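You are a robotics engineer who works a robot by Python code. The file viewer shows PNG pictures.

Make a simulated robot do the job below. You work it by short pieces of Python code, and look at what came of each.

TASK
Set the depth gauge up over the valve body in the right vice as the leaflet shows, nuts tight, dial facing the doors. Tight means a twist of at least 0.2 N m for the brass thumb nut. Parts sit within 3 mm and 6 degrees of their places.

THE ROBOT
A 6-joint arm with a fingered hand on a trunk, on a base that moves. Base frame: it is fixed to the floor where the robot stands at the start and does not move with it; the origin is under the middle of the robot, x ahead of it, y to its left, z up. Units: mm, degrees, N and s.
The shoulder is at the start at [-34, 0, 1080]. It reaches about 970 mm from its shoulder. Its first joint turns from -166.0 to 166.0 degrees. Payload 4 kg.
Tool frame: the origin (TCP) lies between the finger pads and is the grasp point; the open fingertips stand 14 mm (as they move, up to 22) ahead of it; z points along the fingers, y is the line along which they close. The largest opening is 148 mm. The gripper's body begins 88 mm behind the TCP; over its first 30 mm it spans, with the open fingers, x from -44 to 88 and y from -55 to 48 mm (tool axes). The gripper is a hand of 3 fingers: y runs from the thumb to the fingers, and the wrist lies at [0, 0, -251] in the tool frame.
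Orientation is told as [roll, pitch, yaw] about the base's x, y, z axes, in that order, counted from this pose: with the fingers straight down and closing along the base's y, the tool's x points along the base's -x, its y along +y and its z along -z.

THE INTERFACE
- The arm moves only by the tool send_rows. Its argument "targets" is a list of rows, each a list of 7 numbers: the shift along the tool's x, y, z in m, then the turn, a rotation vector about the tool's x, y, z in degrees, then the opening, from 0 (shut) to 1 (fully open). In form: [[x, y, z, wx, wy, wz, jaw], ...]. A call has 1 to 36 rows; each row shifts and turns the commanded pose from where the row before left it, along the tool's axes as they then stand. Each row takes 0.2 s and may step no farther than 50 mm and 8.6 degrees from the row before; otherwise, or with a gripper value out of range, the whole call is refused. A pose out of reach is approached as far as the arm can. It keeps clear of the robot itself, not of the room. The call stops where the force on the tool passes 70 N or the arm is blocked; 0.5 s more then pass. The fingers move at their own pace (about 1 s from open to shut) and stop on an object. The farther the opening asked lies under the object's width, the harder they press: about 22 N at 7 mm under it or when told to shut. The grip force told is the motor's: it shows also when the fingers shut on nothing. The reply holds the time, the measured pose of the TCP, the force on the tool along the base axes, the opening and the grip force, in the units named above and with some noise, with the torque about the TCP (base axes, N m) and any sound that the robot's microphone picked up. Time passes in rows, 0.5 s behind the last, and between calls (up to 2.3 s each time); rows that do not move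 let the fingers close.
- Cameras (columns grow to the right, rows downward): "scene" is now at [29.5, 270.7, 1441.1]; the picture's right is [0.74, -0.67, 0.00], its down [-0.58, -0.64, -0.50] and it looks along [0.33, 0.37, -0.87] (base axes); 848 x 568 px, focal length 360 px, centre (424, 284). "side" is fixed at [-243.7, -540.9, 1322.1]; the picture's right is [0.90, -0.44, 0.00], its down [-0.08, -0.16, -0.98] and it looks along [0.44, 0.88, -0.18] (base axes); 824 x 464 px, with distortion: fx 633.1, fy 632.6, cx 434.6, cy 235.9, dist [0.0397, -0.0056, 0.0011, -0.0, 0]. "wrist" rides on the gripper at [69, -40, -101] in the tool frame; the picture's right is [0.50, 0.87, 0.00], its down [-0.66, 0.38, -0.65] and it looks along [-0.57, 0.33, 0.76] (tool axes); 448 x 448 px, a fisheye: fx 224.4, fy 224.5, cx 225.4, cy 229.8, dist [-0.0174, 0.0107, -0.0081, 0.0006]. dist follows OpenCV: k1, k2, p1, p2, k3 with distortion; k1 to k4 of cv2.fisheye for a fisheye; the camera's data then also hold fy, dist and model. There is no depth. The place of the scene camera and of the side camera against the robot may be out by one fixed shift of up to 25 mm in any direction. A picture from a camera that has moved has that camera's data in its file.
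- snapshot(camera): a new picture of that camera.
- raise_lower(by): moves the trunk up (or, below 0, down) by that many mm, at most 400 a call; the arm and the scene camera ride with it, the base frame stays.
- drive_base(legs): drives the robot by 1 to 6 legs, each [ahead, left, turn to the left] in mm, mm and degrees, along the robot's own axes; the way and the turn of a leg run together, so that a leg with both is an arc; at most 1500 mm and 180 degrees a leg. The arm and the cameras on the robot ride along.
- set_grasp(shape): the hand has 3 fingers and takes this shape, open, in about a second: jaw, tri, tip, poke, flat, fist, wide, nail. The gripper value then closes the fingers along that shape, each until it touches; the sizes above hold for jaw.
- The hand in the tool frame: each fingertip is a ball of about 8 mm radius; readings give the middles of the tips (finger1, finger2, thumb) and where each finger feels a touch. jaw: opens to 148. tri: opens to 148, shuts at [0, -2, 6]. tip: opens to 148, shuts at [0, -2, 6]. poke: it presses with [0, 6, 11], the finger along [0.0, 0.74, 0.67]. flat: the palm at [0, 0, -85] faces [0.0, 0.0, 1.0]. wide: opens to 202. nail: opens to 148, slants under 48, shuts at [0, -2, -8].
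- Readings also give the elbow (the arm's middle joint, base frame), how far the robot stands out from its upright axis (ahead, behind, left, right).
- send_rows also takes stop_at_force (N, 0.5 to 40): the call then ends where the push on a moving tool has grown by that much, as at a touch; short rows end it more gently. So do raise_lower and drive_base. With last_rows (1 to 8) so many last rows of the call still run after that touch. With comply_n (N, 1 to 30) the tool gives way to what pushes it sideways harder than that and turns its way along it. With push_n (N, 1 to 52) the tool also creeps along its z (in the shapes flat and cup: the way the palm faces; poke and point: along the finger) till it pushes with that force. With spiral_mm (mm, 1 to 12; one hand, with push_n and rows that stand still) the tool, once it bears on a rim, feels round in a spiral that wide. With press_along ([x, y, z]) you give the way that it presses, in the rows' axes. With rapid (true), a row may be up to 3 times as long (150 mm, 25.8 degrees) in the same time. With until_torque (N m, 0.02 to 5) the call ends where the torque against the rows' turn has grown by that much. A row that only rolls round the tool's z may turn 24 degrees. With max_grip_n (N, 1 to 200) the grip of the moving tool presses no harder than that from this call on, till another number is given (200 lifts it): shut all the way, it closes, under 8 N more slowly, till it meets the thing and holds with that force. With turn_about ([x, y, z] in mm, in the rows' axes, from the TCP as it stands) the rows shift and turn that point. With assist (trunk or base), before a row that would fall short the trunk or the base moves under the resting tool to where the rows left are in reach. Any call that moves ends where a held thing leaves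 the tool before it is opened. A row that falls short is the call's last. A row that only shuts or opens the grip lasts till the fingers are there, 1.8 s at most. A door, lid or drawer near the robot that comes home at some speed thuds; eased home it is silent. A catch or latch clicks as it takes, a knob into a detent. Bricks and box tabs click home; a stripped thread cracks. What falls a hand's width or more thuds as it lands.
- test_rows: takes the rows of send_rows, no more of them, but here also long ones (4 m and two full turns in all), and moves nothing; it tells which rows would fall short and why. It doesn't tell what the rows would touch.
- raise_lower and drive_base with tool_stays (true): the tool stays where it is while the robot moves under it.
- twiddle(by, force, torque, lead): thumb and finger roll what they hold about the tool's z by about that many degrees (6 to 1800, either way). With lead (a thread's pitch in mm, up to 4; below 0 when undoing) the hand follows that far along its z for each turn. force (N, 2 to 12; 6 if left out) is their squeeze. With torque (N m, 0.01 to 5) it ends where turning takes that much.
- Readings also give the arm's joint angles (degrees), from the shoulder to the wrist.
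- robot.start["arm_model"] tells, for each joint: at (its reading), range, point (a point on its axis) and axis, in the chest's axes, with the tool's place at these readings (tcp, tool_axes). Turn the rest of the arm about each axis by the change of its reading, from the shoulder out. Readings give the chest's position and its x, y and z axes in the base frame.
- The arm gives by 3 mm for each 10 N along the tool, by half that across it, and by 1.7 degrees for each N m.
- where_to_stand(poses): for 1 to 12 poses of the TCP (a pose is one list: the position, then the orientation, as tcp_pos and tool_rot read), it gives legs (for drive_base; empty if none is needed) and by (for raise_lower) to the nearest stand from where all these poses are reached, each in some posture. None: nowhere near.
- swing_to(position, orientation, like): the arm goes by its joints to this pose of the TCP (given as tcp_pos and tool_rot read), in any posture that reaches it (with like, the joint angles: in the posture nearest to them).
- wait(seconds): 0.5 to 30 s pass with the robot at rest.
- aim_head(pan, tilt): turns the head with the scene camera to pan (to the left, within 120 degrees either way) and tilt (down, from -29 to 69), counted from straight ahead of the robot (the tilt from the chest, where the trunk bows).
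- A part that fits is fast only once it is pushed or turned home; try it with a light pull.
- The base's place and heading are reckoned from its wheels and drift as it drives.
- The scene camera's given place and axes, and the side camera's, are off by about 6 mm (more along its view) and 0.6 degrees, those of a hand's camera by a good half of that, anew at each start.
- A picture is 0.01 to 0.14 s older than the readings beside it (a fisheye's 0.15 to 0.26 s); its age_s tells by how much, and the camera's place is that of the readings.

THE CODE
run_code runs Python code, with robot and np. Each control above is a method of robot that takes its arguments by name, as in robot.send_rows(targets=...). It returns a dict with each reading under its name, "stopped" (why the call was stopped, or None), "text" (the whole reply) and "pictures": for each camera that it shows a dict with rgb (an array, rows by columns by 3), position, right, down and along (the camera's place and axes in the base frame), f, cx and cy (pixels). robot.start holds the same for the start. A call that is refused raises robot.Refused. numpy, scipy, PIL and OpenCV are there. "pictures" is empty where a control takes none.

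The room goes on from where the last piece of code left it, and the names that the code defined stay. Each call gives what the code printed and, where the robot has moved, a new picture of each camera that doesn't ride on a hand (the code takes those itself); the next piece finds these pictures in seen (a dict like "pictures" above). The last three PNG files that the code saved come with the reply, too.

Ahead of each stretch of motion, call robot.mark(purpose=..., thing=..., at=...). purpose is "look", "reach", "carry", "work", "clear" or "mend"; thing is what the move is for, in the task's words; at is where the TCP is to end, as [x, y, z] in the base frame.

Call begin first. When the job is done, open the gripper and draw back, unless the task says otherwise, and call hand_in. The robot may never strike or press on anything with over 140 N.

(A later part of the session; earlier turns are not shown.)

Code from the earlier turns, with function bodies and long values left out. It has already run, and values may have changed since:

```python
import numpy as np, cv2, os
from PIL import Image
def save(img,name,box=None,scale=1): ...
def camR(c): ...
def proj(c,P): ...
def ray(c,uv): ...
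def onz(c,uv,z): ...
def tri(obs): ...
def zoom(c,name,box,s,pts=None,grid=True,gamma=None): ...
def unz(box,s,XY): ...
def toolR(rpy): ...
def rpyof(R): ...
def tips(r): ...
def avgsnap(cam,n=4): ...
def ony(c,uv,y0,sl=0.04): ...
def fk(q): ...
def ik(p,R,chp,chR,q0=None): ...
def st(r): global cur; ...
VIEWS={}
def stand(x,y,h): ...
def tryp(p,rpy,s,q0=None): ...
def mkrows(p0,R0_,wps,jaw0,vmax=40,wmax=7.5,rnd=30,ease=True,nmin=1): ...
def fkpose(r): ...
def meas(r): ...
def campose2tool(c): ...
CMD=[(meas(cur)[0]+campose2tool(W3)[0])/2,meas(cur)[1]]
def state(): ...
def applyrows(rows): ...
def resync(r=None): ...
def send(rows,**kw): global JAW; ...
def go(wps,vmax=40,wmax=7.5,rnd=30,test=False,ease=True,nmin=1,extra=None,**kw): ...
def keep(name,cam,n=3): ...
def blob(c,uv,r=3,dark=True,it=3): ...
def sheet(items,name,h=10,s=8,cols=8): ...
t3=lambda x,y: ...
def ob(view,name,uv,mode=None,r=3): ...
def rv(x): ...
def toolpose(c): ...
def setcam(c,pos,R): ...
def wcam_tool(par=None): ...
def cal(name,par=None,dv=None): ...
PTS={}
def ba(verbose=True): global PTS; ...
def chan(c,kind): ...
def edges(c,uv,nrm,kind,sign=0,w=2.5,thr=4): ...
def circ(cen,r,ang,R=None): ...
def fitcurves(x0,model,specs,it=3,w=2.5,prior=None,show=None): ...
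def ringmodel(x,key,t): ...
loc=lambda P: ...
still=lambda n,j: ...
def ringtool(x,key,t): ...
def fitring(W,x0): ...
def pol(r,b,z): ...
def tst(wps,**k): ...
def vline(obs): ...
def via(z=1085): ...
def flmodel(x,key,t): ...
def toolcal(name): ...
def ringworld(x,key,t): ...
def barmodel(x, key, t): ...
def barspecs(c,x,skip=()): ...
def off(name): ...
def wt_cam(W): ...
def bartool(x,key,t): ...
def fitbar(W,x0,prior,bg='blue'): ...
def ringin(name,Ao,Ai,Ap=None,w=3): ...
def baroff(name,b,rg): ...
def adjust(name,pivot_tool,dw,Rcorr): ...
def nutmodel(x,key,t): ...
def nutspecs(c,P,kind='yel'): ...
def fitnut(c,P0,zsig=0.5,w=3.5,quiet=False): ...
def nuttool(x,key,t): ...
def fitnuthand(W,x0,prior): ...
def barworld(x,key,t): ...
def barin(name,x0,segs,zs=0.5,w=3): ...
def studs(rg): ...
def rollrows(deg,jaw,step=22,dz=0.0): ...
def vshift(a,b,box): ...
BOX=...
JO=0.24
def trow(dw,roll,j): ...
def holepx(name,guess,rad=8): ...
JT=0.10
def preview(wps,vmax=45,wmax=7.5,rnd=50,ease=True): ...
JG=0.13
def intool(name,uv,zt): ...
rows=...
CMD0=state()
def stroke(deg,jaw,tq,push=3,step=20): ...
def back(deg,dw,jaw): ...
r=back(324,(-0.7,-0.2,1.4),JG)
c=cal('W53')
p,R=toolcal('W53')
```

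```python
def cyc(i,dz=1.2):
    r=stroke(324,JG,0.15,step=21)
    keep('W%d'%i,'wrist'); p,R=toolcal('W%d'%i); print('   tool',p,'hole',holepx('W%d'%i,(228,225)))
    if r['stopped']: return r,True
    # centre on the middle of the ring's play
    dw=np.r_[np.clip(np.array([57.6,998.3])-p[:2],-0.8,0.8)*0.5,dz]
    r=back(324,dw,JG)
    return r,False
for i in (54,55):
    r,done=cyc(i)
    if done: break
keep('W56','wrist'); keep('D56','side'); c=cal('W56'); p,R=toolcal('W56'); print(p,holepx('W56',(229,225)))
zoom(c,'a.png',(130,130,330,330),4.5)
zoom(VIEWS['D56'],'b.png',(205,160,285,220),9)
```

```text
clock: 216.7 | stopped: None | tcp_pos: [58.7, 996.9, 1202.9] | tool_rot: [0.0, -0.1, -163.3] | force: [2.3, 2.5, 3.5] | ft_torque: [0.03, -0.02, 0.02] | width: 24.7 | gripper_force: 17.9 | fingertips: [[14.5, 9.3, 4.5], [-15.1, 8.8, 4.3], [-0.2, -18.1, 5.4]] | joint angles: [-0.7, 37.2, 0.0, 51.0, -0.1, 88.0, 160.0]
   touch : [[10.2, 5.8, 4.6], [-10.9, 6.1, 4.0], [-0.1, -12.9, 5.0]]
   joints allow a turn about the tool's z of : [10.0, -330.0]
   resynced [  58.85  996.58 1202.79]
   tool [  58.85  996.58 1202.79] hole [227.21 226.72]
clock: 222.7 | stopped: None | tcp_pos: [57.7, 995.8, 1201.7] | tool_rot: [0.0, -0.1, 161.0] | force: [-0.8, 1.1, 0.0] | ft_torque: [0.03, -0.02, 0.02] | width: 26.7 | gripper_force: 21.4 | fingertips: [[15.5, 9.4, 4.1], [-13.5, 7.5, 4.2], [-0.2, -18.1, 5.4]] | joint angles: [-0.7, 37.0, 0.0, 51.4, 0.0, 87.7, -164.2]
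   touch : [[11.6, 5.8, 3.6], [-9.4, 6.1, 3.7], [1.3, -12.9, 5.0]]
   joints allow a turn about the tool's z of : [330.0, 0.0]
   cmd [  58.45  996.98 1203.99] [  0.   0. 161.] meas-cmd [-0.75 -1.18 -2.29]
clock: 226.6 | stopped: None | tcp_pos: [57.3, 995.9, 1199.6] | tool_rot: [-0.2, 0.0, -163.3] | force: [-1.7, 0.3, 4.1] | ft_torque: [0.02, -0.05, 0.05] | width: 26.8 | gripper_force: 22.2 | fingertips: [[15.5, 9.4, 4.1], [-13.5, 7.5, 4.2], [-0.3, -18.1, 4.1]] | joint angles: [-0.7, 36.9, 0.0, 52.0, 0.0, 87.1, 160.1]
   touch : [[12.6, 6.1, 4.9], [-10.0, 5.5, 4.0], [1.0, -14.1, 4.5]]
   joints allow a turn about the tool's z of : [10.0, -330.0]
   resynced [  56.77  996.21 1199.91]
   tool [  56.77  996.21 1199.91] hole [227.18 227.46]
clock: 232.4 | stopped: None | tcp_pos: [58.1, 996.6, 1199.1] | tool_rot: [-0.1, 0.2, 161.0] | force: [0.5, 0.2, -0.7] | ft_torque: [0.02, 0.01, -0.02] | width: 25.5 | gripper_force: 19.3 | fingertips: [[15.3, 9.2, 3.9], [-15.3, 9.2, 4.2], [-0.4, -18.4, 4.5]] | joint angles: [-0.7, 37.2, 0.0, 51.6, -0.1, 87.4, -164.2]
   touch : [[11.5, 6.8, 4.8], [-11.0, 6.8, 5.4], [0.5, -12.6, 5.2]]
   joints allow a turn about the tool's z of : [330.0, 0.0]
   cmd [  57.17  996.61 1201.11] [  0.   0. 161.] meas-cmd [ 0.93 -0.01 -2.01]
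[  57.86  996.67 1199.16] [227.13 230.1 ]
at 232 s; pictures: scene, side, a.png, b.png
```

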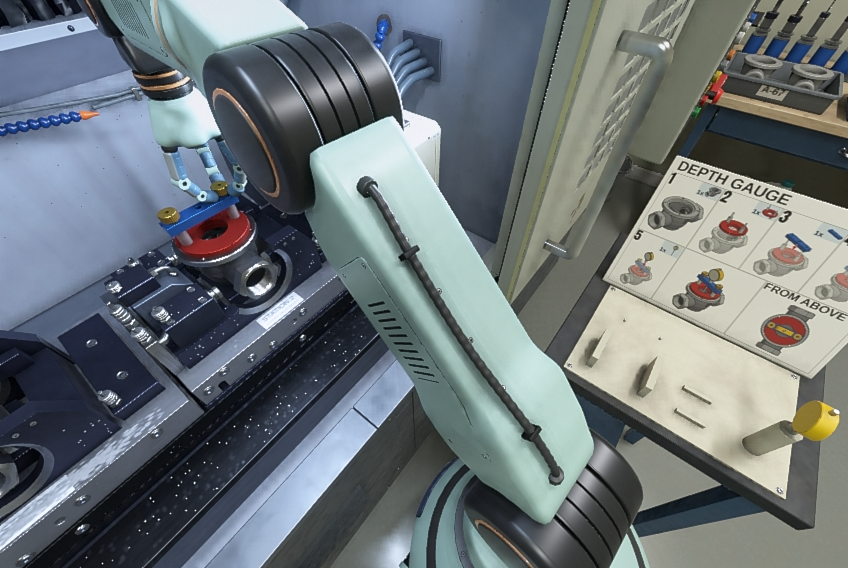

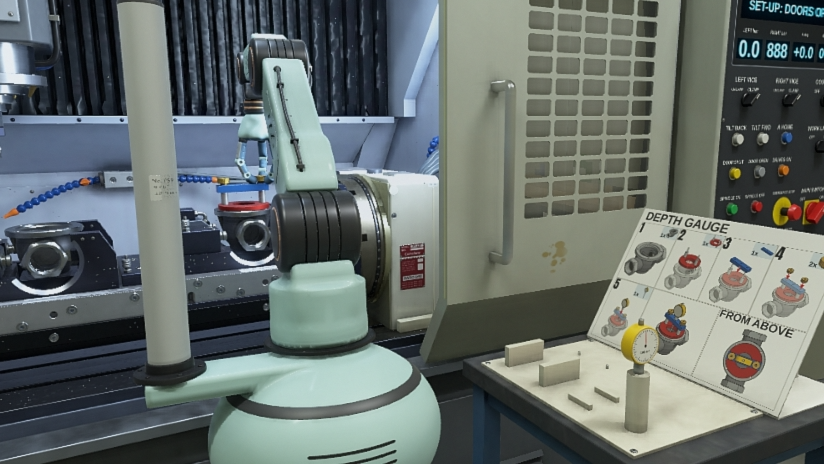

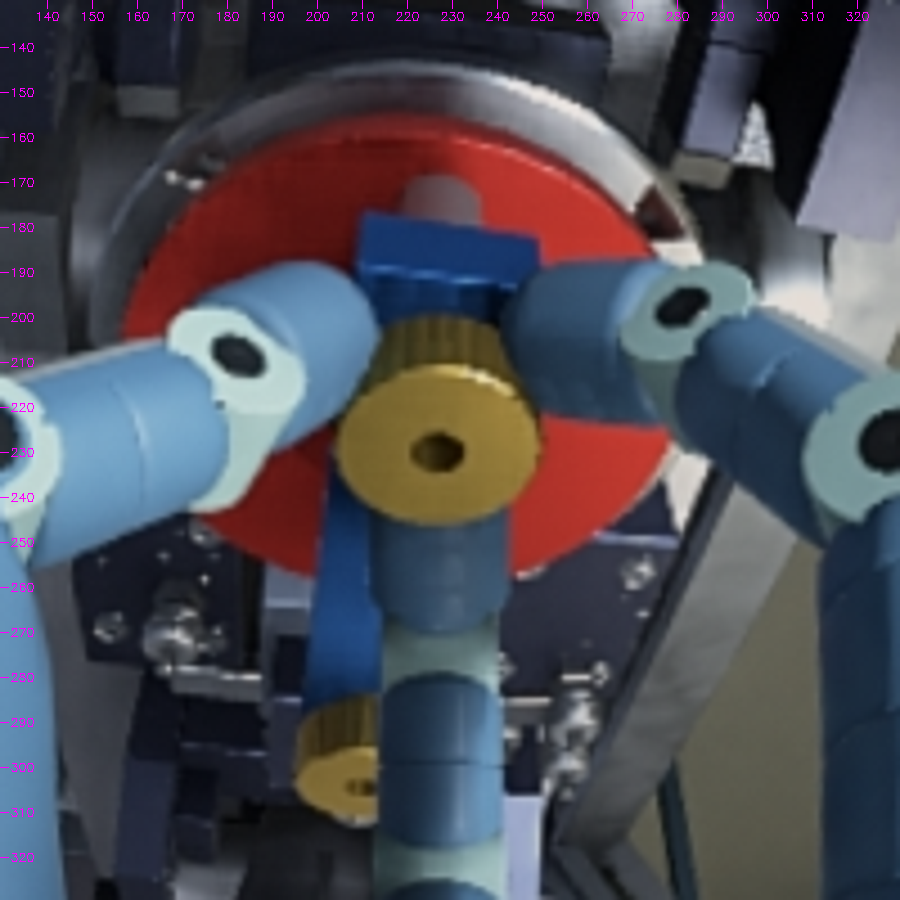

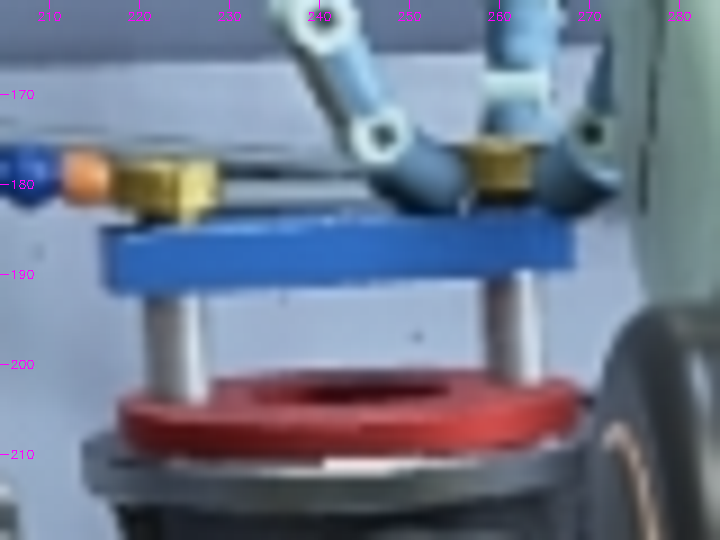

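```python
CMD[0]=p.copy()
r=send([[0,0,0,0,0,0,0.21],trow([0,0.2,3.6],0,0.21),[0,0,0,0,0,0,JG]])
keep('W57','wrist'); p,R=toolcal('W57'); print(p,holepx('W57',(228,226)))
r=send([trow([0,0,-1.0],8,JG)]+rollrows(316,JG,step=16),until_torque=0.15)
keep('W58','wrist'); keep('D58','side'); c=cal('W58'); p,R=toolcal('W58'); print(p,holepx('W58',(228,226)))
zoom(c,'a.png',(130,130,330,330),4.5)
zoom(VIEWS['D58'],'b.png',(205,160,285,220),9)
```

```text
clock: 233.9 | stopped: None | tcp_pos: [57.7, 997.0, 1202.6] | tool_rot: [0.0, 0.2, 161.0] | force: [-0.2, 0.1, -2.4] | ft_torque: [-0.03, 0.01, -0.01] | width: 27.5 | gripper_force: 21.4 | fingertips: [[16.8, 8.5, 3.5], [-15.4, 8.8, 3.5], [-1.1, -19.1, 3.9]] | joint angles: [-0.7, 37.3, 0.0, 50.9, -0.1, 88.0, -164.2]
   touch : [[10.5, 7.4, 4.0], [-11.2, 7.3, 3.5], [0.4, -13.4, 4.0]]
   joints allow a turn about the tool's z of : [330.0, 0.0]
   cmd [  57.86  996.87 1202.76] [  0.   0. 161.] meas-cmd [-0.16  0.13 -0.16]
[  57.42  996.85 1202.64] [227.43 225.82]
clock: 238.6 | stopped: None | tcp_pos: [58.1, 997.8, 1200.8] | tool_rot: [-0.1, -0.3, -163.0] | force: [0.4, 0.3, -2.2] | ft_torque: [-0.02, 0.03, 0.03] | width: 26.4 | gripper_force: 22.2 | fingertips: [[16.8, 8.5, 3.5], [-15.5, 9.1, 5.4], [0.7, -16.7, 3.7]] | joint angles: [-0.6, 37.3, 0.0, 51.1, 0.2, 87.8, 159.7]
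   touch : [[11.0, 6.9, 4.3], [-10.9, 6.6, 4.4], [-1.0, -11.9, 3.7]]
   joints allow a turn about the tool's z of : [10.0, -330.0]
   cmd [  57.86  996.87 1201.76] [   0.    0. -163.] meas-cmd [ 0.24  0.93 -0.96]
[  57.58  997.35 1201.01] [228.18 227.73]
at 239 s; pictures: scene, side, a.png, b.png
```

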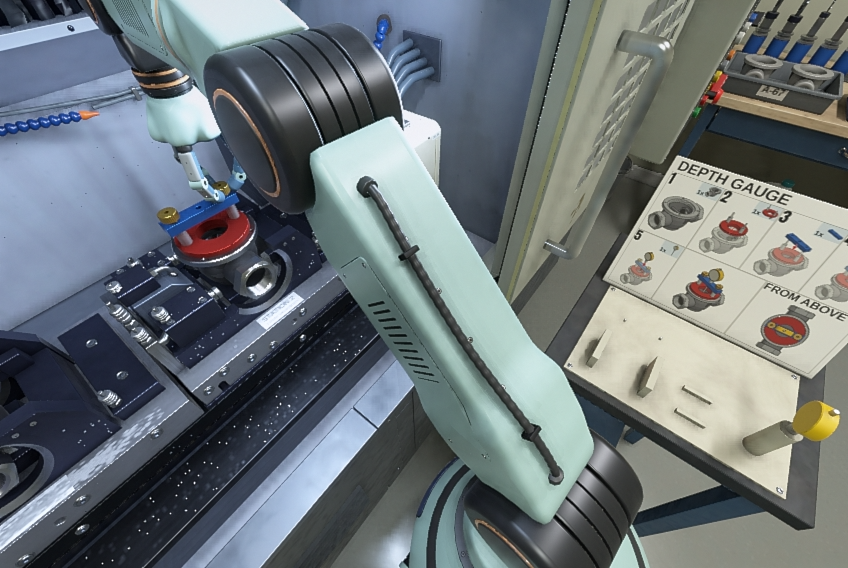

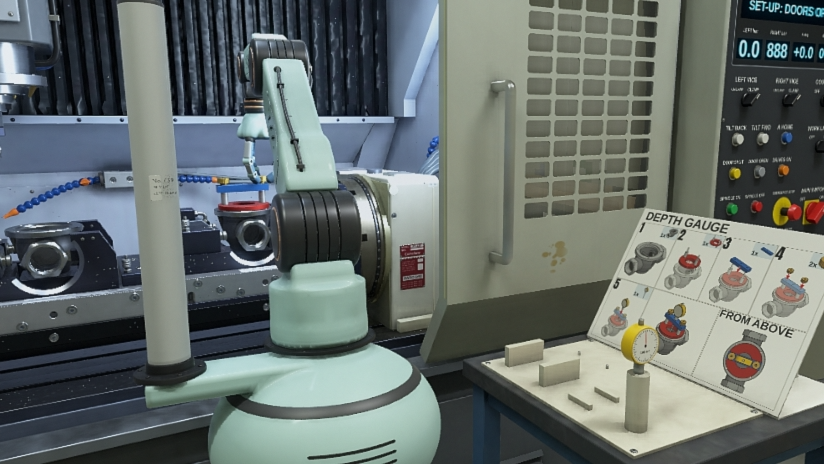

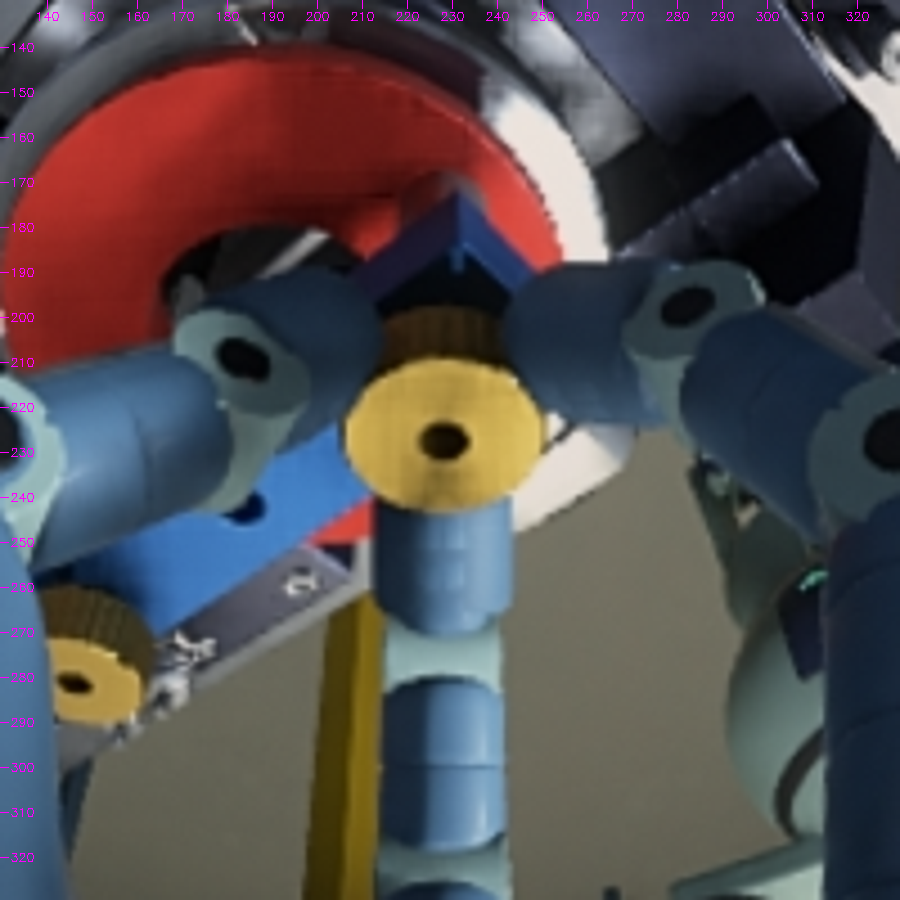

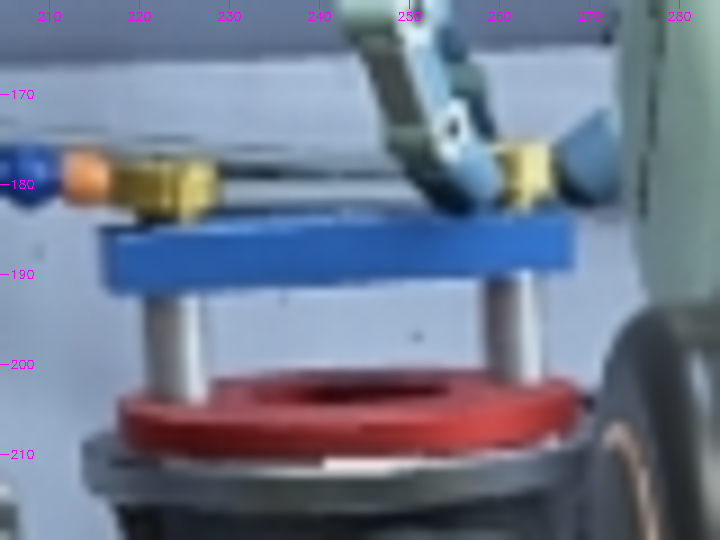

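```python
r=back(324,(0,0.2,1.2),JG)
keep('W59','wrist'); p,R=toolcal('W59'); print(p,holepx('W59',(228,226)))
r=send([trow([0,0,-0.8],8,JG)]+rollrows(316,JG,step=13),until_torque=0.13)
keep('W60','wrist'); keep('D60','side'); c=cal('W60'); p,R=toolcal('W60'); print(p,holepx('W60',(228,226)))
zoom(c,'a.png',(130,130,330,330),4.5)
zoom(VIEWS['D60'],'b.png',(205,160,285,220),9)
```

```text
clock: 244.2 | stopped: None | tcp_pos: [58.1, 997.1, 1203.0] | tool_rot: [-0.2, -0.1, 160.7] | force: [0.3, -0.8, 1.0] | ft_torque: [-0.01, 0.02, -0.01] | width: 26.2 | gripper_force: 14.8 | fingertips: [[14.5, 8.2, 5.0], [-15.8, 9.1, 5.5], [0.5, -17.9, 3.8]] | joint angles: [-0.7, 37.1, 0.0, 51.2, 0.0, 87.7, -164.0]
   touch : [[10.0, 5.8, 5.2], [-12.1, 6.4, 5.3], [-1.2, -13.3, 4.0]]
   joints allow a turn about the tool's z of : [330.0, 0.0]
   cmd [  57.86  997.07 1202.96] [  0.   0. 161.] meas-cmd [0.24 0.03 0.04]
[  57.54  997.38 1202.56] [227.36 226.12]
clock: 249.9 | stopped: stopped in row 26: the torque grew by the amount asked; the commanded pose is now the measured one | tcp_pos: [57.0, 997.1, 1201.3] | tool_rot: [-0.2, -0.2, -149.2] | force: [0.8, -0.9, -0.5] | ft_torque: [-0.04, -0.07, 0.09] | width: 25.6 | gripper_force: 20.3 | fingertips: [[17.5, 7.5, 4.5], [-13.6, 10.5, 3.6], [0.5, -17.9, 3.8]] | joint angles: [-0.6, 37.3, 0.0, 51.1, 0.2, 87.8, 146.0]
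   touch : [[11.4, 4.7, 5.0], [-9.7, 7.4, 3.8], [-0.6, -12.9, 3.4]]
   joints allow a turn about the tool's z of : [20.0, -310.0]
   stopped in row 26 : the torque grew by the amount asked; the commanded pose is now the measured one
   resynced [  57.    997.26 1201.34]
[  57.    997.26 1201.34] [228.2  225.84]
at 250 s; pictures: scene, side, a.png, b.png
```

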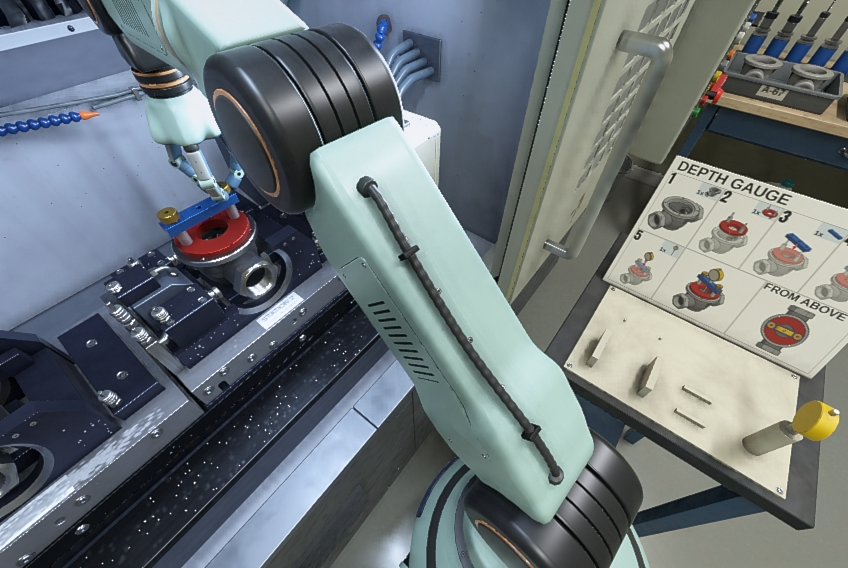

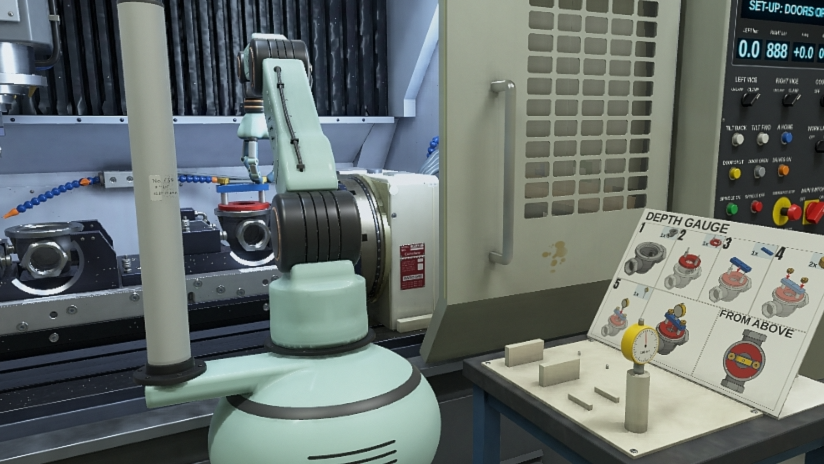

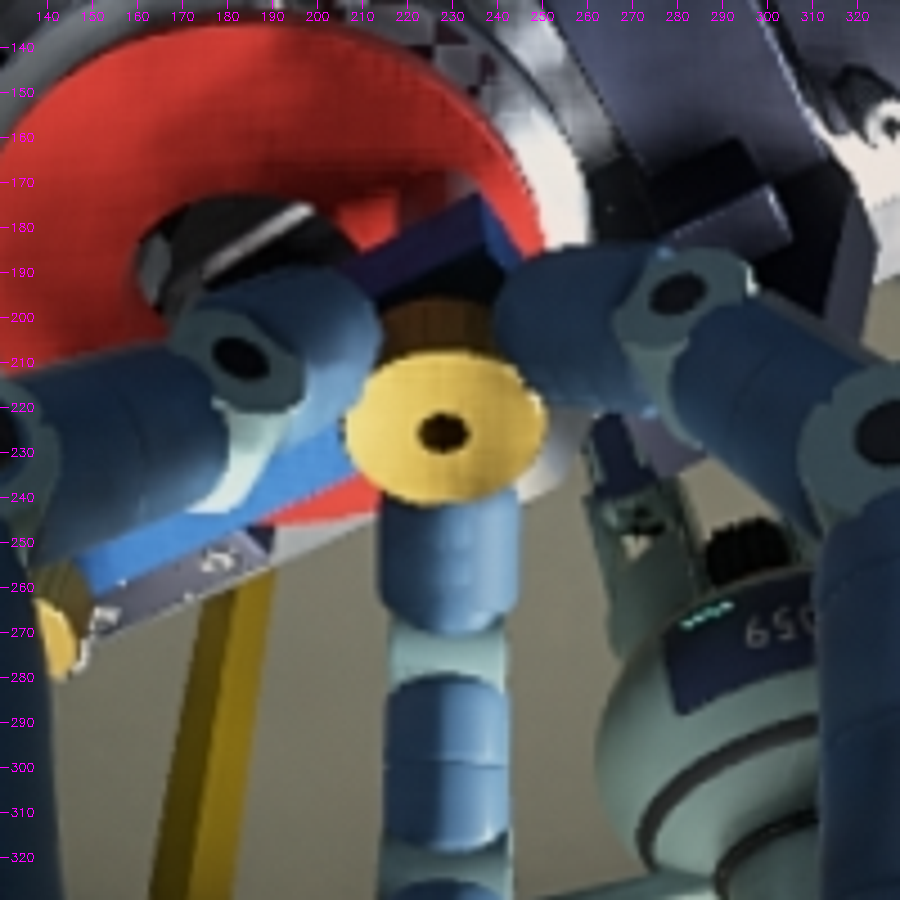

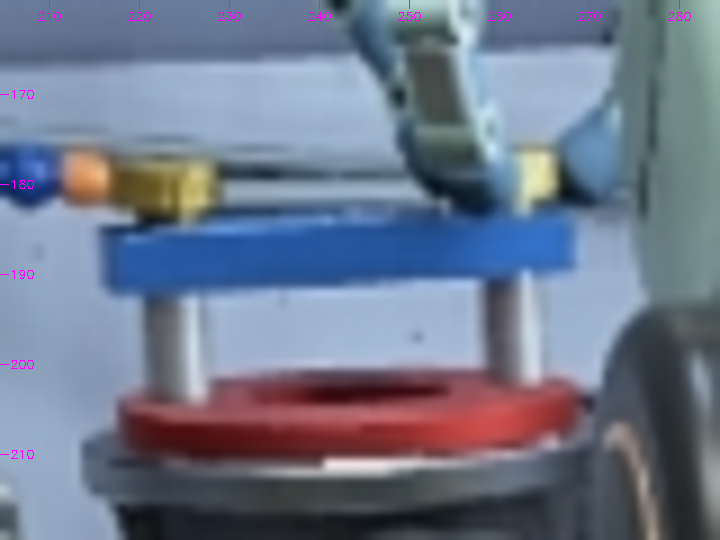

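```python
r=send([[0,0,0,0,0,0,JT]]+rollrows(19.5,JT,step=3.3),until_torque=0.22)
print(r['text'])
keep('W61','wrist'); keep('D61','side'); c=cal('W61'); p,R=toolcal('W61'); print(p,holepx('W61',(228,226)))
print({k:vshift('D34','D61',b) for k,b in BOX.items()})
zoom(c,'a.png',(130,130,330,330),4.5)
zoom(VIEWS['D61'],'b.png',(205,160,285,220),9)
```

```text
clock: 252.7 | stopped: stopped in row 7: the torque grew by the amount asked; the commanded pose is now the measured one | tcp_pos: [56.2, 996.5, 1201.7] | tool_rot: [-0.2, -0.1, -163.9] | force: [0.7, 0.5, -0.3] | ft_torque: [0.0, -0.02, 0.35] | width: 25.4 | gripper_force: 22.5 | fingertips: [[16.4, 7.3, 5.2], [-14.5, 8.8, 3.8], [0.2, -17.0, 3.8]] | joint angles: [-0.7, 37.2, 0.0, 51.2, 0.0, 87.6, 160.7]
   touch : [[12.0, 6.8, 5.4], [-11.4, 7.0, 3.9], [0.0, -12.4, 4.6]]
   joints allow a turn about the tool's z of : [10.0, -330.0]
   stopped in row 7 : the torque grew by the amount asked; the commanded pose is now the measured one
   resynced [  56.36  996.7  1202.1 ]
clock: 252.7
tcp_pos: [56.2, 996.5, 1201.7]
tool_rot: [-0.2, -0.1, -163.9]
force: [0.7, 0.5, -0.3]
ft_torque: [0.0, -0.02, 0.35]
width: 25.4
gripper_force: 22.5
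shape: tip
fingertips: [[16.4, 7.3, 5.2], [-14.5, 8.8, 3.8], [0.2, -17.0, 3.8]]
touch: [[12.0, 6.8, 5.4], [-11.4, 7.0, 3.9], [0.0, -12.4, 4.6]]
joint angles: [-0.7, 37.2, 0.0, 51.2, 0.0, 87.6, 160.7]
elbow: [36.1, 645.8, 1428.4]
joints allow a turn about the tool's z of: [10.0, -330.0]
trunk travel left (down, up): [-318.0, -1.0]
robot x, y, heading: [18.8, 381.9, 86.2]
stands out: [702.0, 260.0, 354.0, 260.0]
chest position: [20.0, 346.0, 1171.2]
chest axes: [[0.0683, 0.9955, -0.0656], [-0.9977, 0.0684, 0.0001], [0.0046, 0.0654, 0.9978]]
head pan, tilt: [-45.0, 50.1]
stopped in row 7: the torque grew by the amount asked; the commanded pose is now the measured one
[  56.36  996.7  1202.1 ] [228.34 226.01]
{'bridgeL': np.float64(0.08), 'bridgeR': np.float64(0.08), 'ringL': np.float64(0.0), 'ringLb': np.float64(0.0), 'ringR': np.float64(0.12), 'flange': np.float64(0.26)}
at 253 s; pictures: scene, side, a.png, b.png
```

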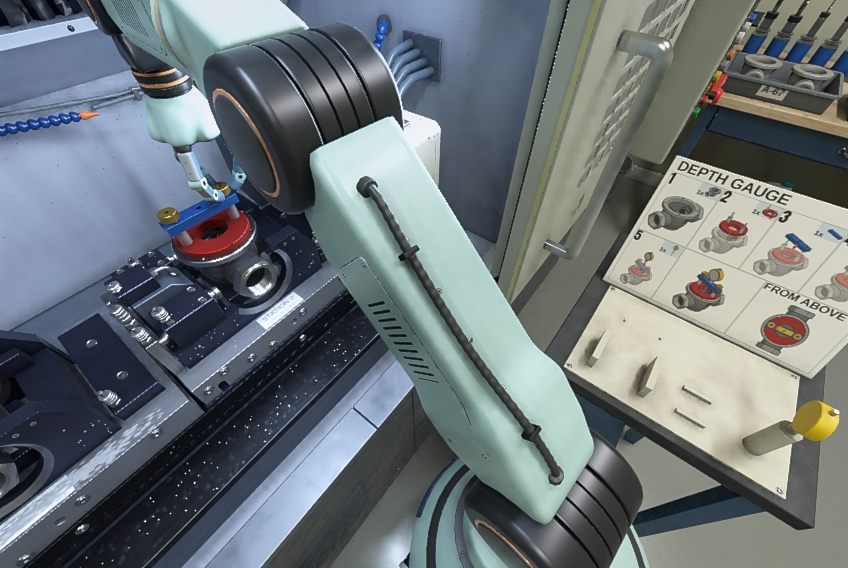

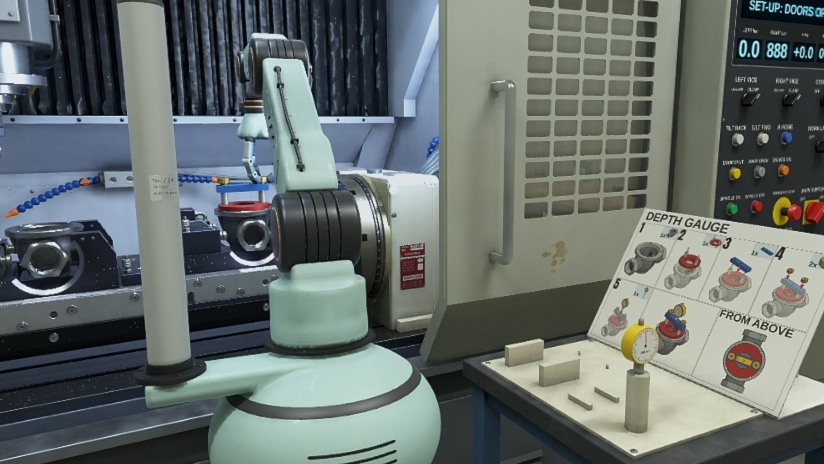

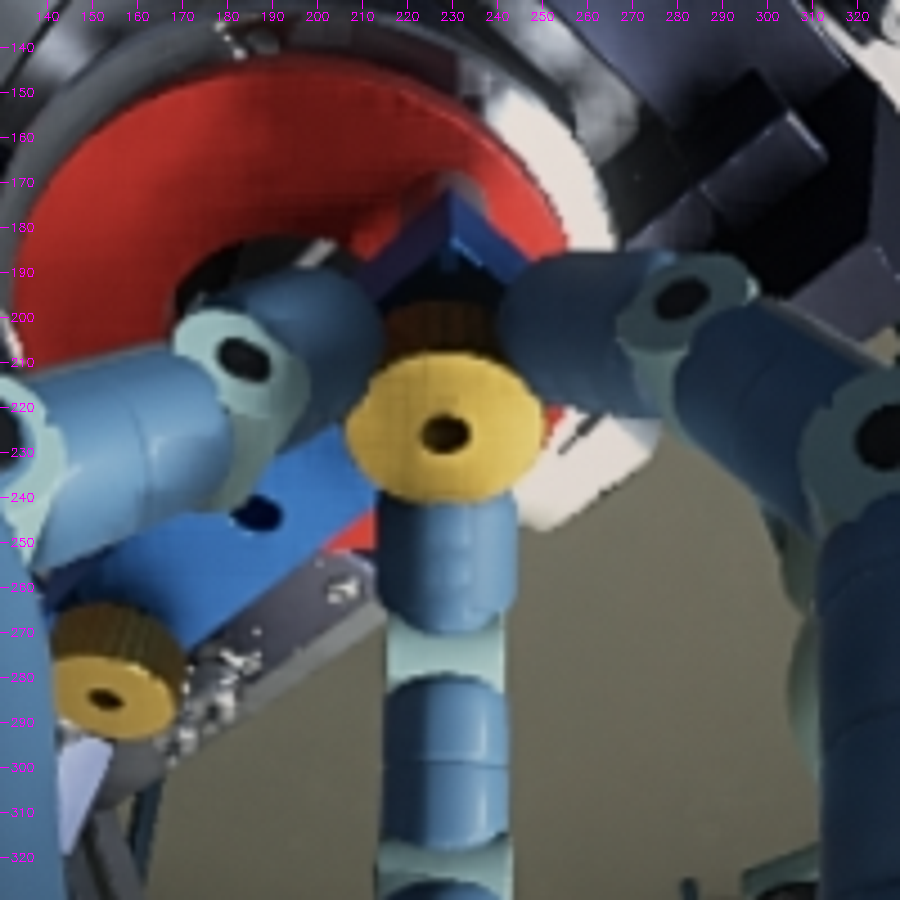

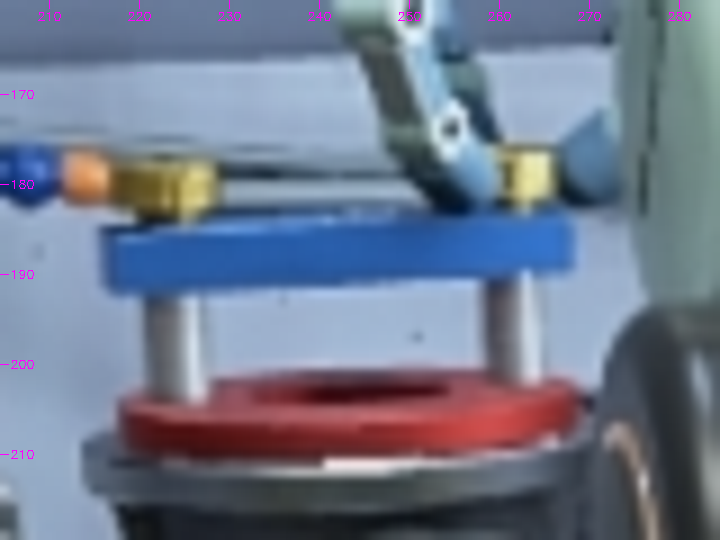

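```python
robot.mark(purpose='clear',thing='second brass thumb nut',at=[56.4,996.7,1245])
r=send([[0,0,0,0,0,0,0.26]])
keep('W62','wrist'); keep('D62','side'); keep('S62','scene'); c=cal('W62'); p,R=toolcal('W62')
zoom(c,'a.png',(110,120,330,320),4.5)
hB=holepx('W62',(228,226)); hA=holepx('W62',(153,285),5)
PB=onz(c,hB,1202.9); PA=onz(c,hA,1202.9); print(hA,hB,PA,PB,np.linalg.norm(PB-PA),np.degrees(np.arctan2(*(PB-PA)[[1,0]])),(PA+PB)/2)
```

```text
clock: 254.4 | stopped: None | tcp_pos: [58.5, 998.2, 1204.7] | tool_rot: [-0.3, -0.2, -164.6] | force: [-0.5, -0.4, 0.6] | ft_torque: [0.0, -0.01, -0.03] | width: 38.9 | gripper_force: 0.0 | fingertips: [[23.9, 12.8, 5.1], [-23.7, 14.0, 6.3], [-0.3, -26.6, 5.5]] | joint angles: [-0.7, 37.3, 0.0, 50.6, 0.1, 88.1, 161.3]
   mean force : [0.24, -0.07, 0.02]
   joints allow a turn about the tool's z of : [10.0, -330.0]
   cmd [  56.36  996.7  1202.1 ] [  -0.18   -0.05 -163.89] meas-cmd [2.14 1.5  2.6 ]
[154.06 284.01] [228.61 224.65] [ -31.52  993.8  1202.9 ] [  56.5   996.45 1202.9 ] 88.05132456966408 1.7250601972157498 [  12.49  995.12 1202.9 ]
at 254 s; pictures: scene, side, a.png
```

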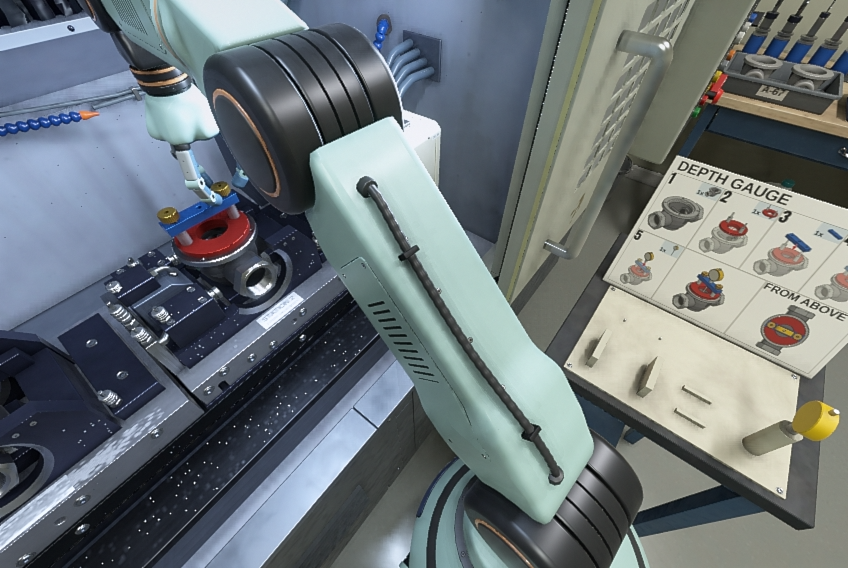

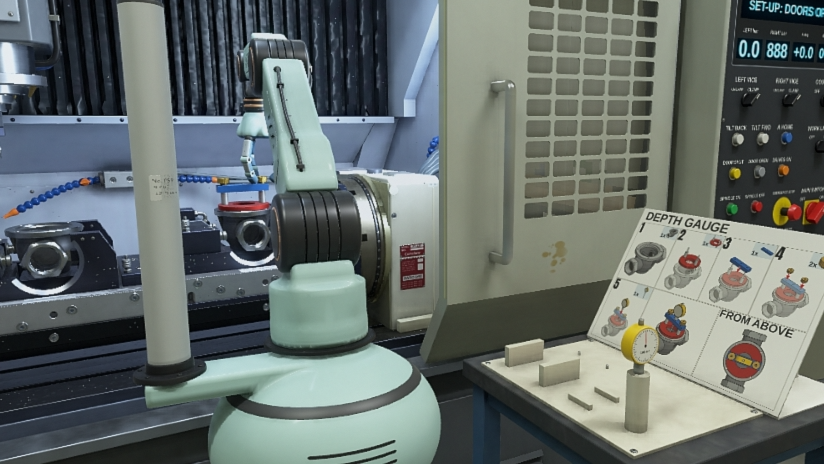

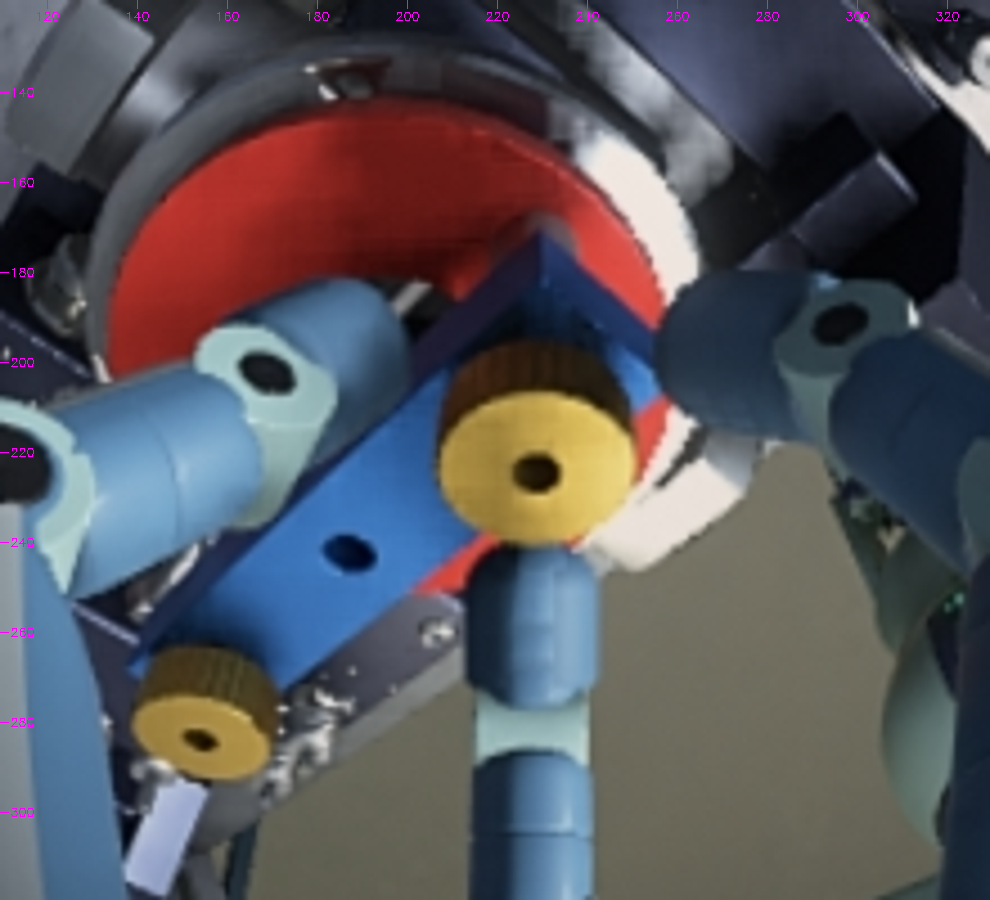

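```python
keep('D63','side',n=8); keep('S63','scene',n=8)
zoom(VIEWS['D63'],'a.png',(605,310,675,440),7.5)
zoom(VIEWS['S63'],'b.png',(730,385,848,470),8)
cap=PTS['cap']; print(cap)
ims=[]
for n in VIEWS:
    if n[0]=='W':
        try:
            c=cal(n); uv=proj(c,np.array([[421.6,112,1016.]]))[0]; d=np.linalg.norm(np.array(c['position'])-[421.6,112,1016])
            if 20<uv[0]<428 and 20<uv[1]<428 and d<500 and np.hypot(uv[0]-225,uv[1]-230)<235: print(n,uv.round(),round(d),np.round(c['position']))
        except Exception as e: print(n,e)
```

```text
[ 421.56  112.01 1052.66]
W0 [361. 335.] 222 [ 333.  -82. 1075.]
W1 'tcp_pos'
W2 'tcp_pos'
W3 [332. 266.] 255 [ 331.  -79. 1158.]
W4 [187. 146.] 226 [ 339.  105. 1226.]
W5 [67. 96.] 228 [ 345.  229. 1196.]
W16 [ 79. 352.] 271 [ 525.  358. 1063.]
W17 [ 58. 395.] 262 [ 534.  348. 1006.]
W21 [ 67. 328.] 209 [ 506.  296. 1068.]
W26 [141. 370.] 181 [ 383.  286. 1049.]
W27 [134. 421.] 173 [ 386.  281. 1008.]
W28 [135. 424.] 173 [ 385.  280. 1006.]
W29 [147. 352.] 198 [ 380.  298. 1068.]
at 254 s; pictures: a.png, b.png
```

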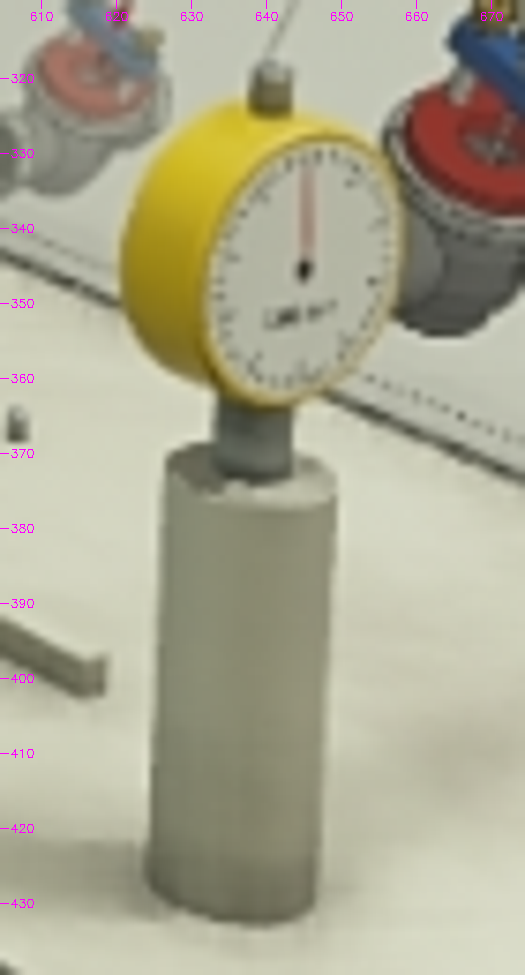

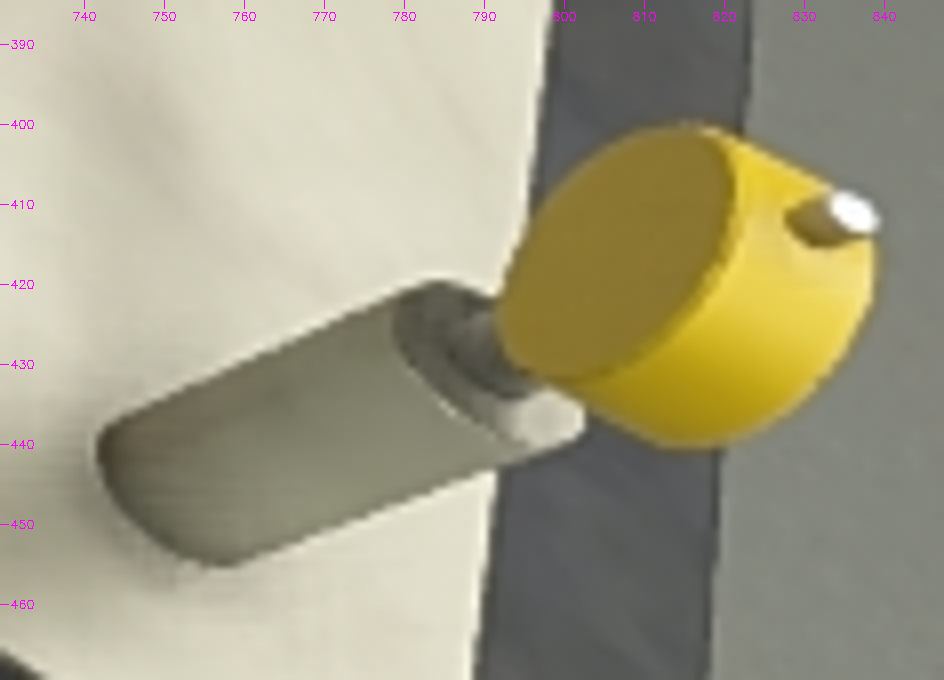

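```python
ims=[]
for n,half in [('W0',70),('W3',60),('W4',70),('W5',66),('W26',75),('W29',75)]:
    c=cal(n); uv=proj(c,np.array([[421.6,112,1000.]]))[0]
    x0=int(np.clip(uv[0]-half,0,448-2*half)); y0=int(np.clip(uv[1]-half,0,448-2*half))
    zoom(c,'t.png',(x0,y0,x0+2*half,y0+2*half),500/(2*half)); ims.append(np.array(Image.open('t.png').resize((500,500))))
Image.fromarray(np.vstack([np.hstack(ims[:3]),np.hstack(ims[3:])])).save('a.png')
import os; os.remove('t.png')
zoom(VIEWS['D63'],'b.png',(590,280,720,365),8)
```

```text
at 254 s; pictures: a.png, b.png
```

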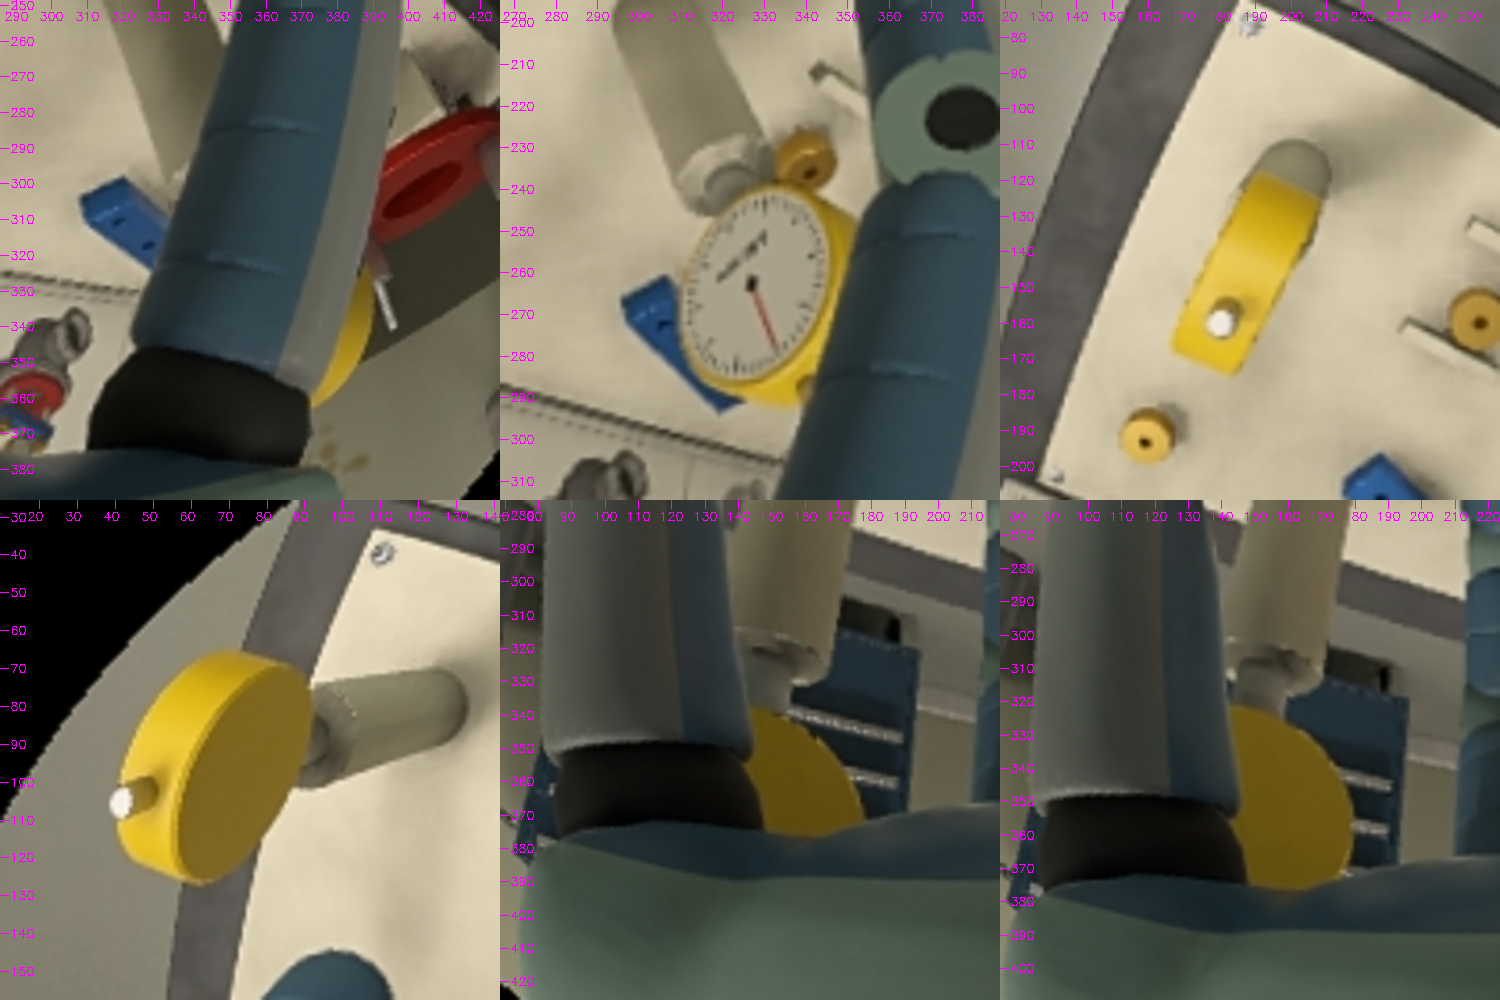

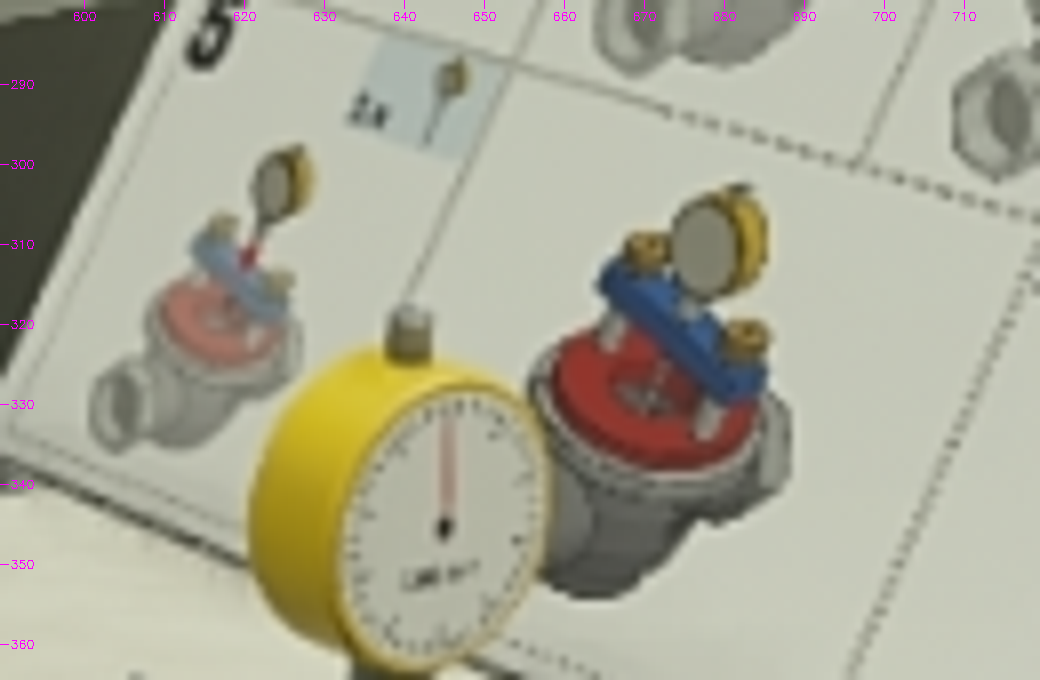

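```python
def dialR(x): return rv([0,0,x[3]])
def dialm(x,key,t):
    a=np.radians(np.asarray(t,float)); s={'f':-1,'b':1}[key]
    P=np.stack([x[4]*np.cos(a),0*a+s*x[5],x[4]*np.sin(a)],1)
    return x[:3]+P@dialR(x).T
x0=np.array([421.6,112,1015,3.0,28,10.])
def showdial(x,names):
    ims=[]
    for n in names:
        c=cal(n); uv=proj(c,x[None,:3])[0]; half=45 if n[0]=='W' else 32
        H,Wd=c['rgb'].shape[:2]
        X0=int(np.clip(uv[0]-half,0,Wd-2*half)); Y0=int(np.clip(uv[1]-half,0,H-2*half))
        pts=np.vstack([proj(c,dialm(x,k,np.arange(0,360,15))) for k in 'fb']+[proj(c,np.array([PTS['cap']]))])
        zoom(c,'t.png',(X0,Y0,X0+2*half,Y0+2*half),500/(2*half),pts=pts); ims.append(np.array(Image.open('t.png').resize((500,500))))
    os.remove('t.png')
    Image.fromarray(np.vstack([np.hstack(ims[:3]),np.hstack(ims[3:])])).save('a.png')
showdial(x0,['W3','W4','W5','W29','D63','S63'])
```

```text
at 254 s; pictures: a.png
```

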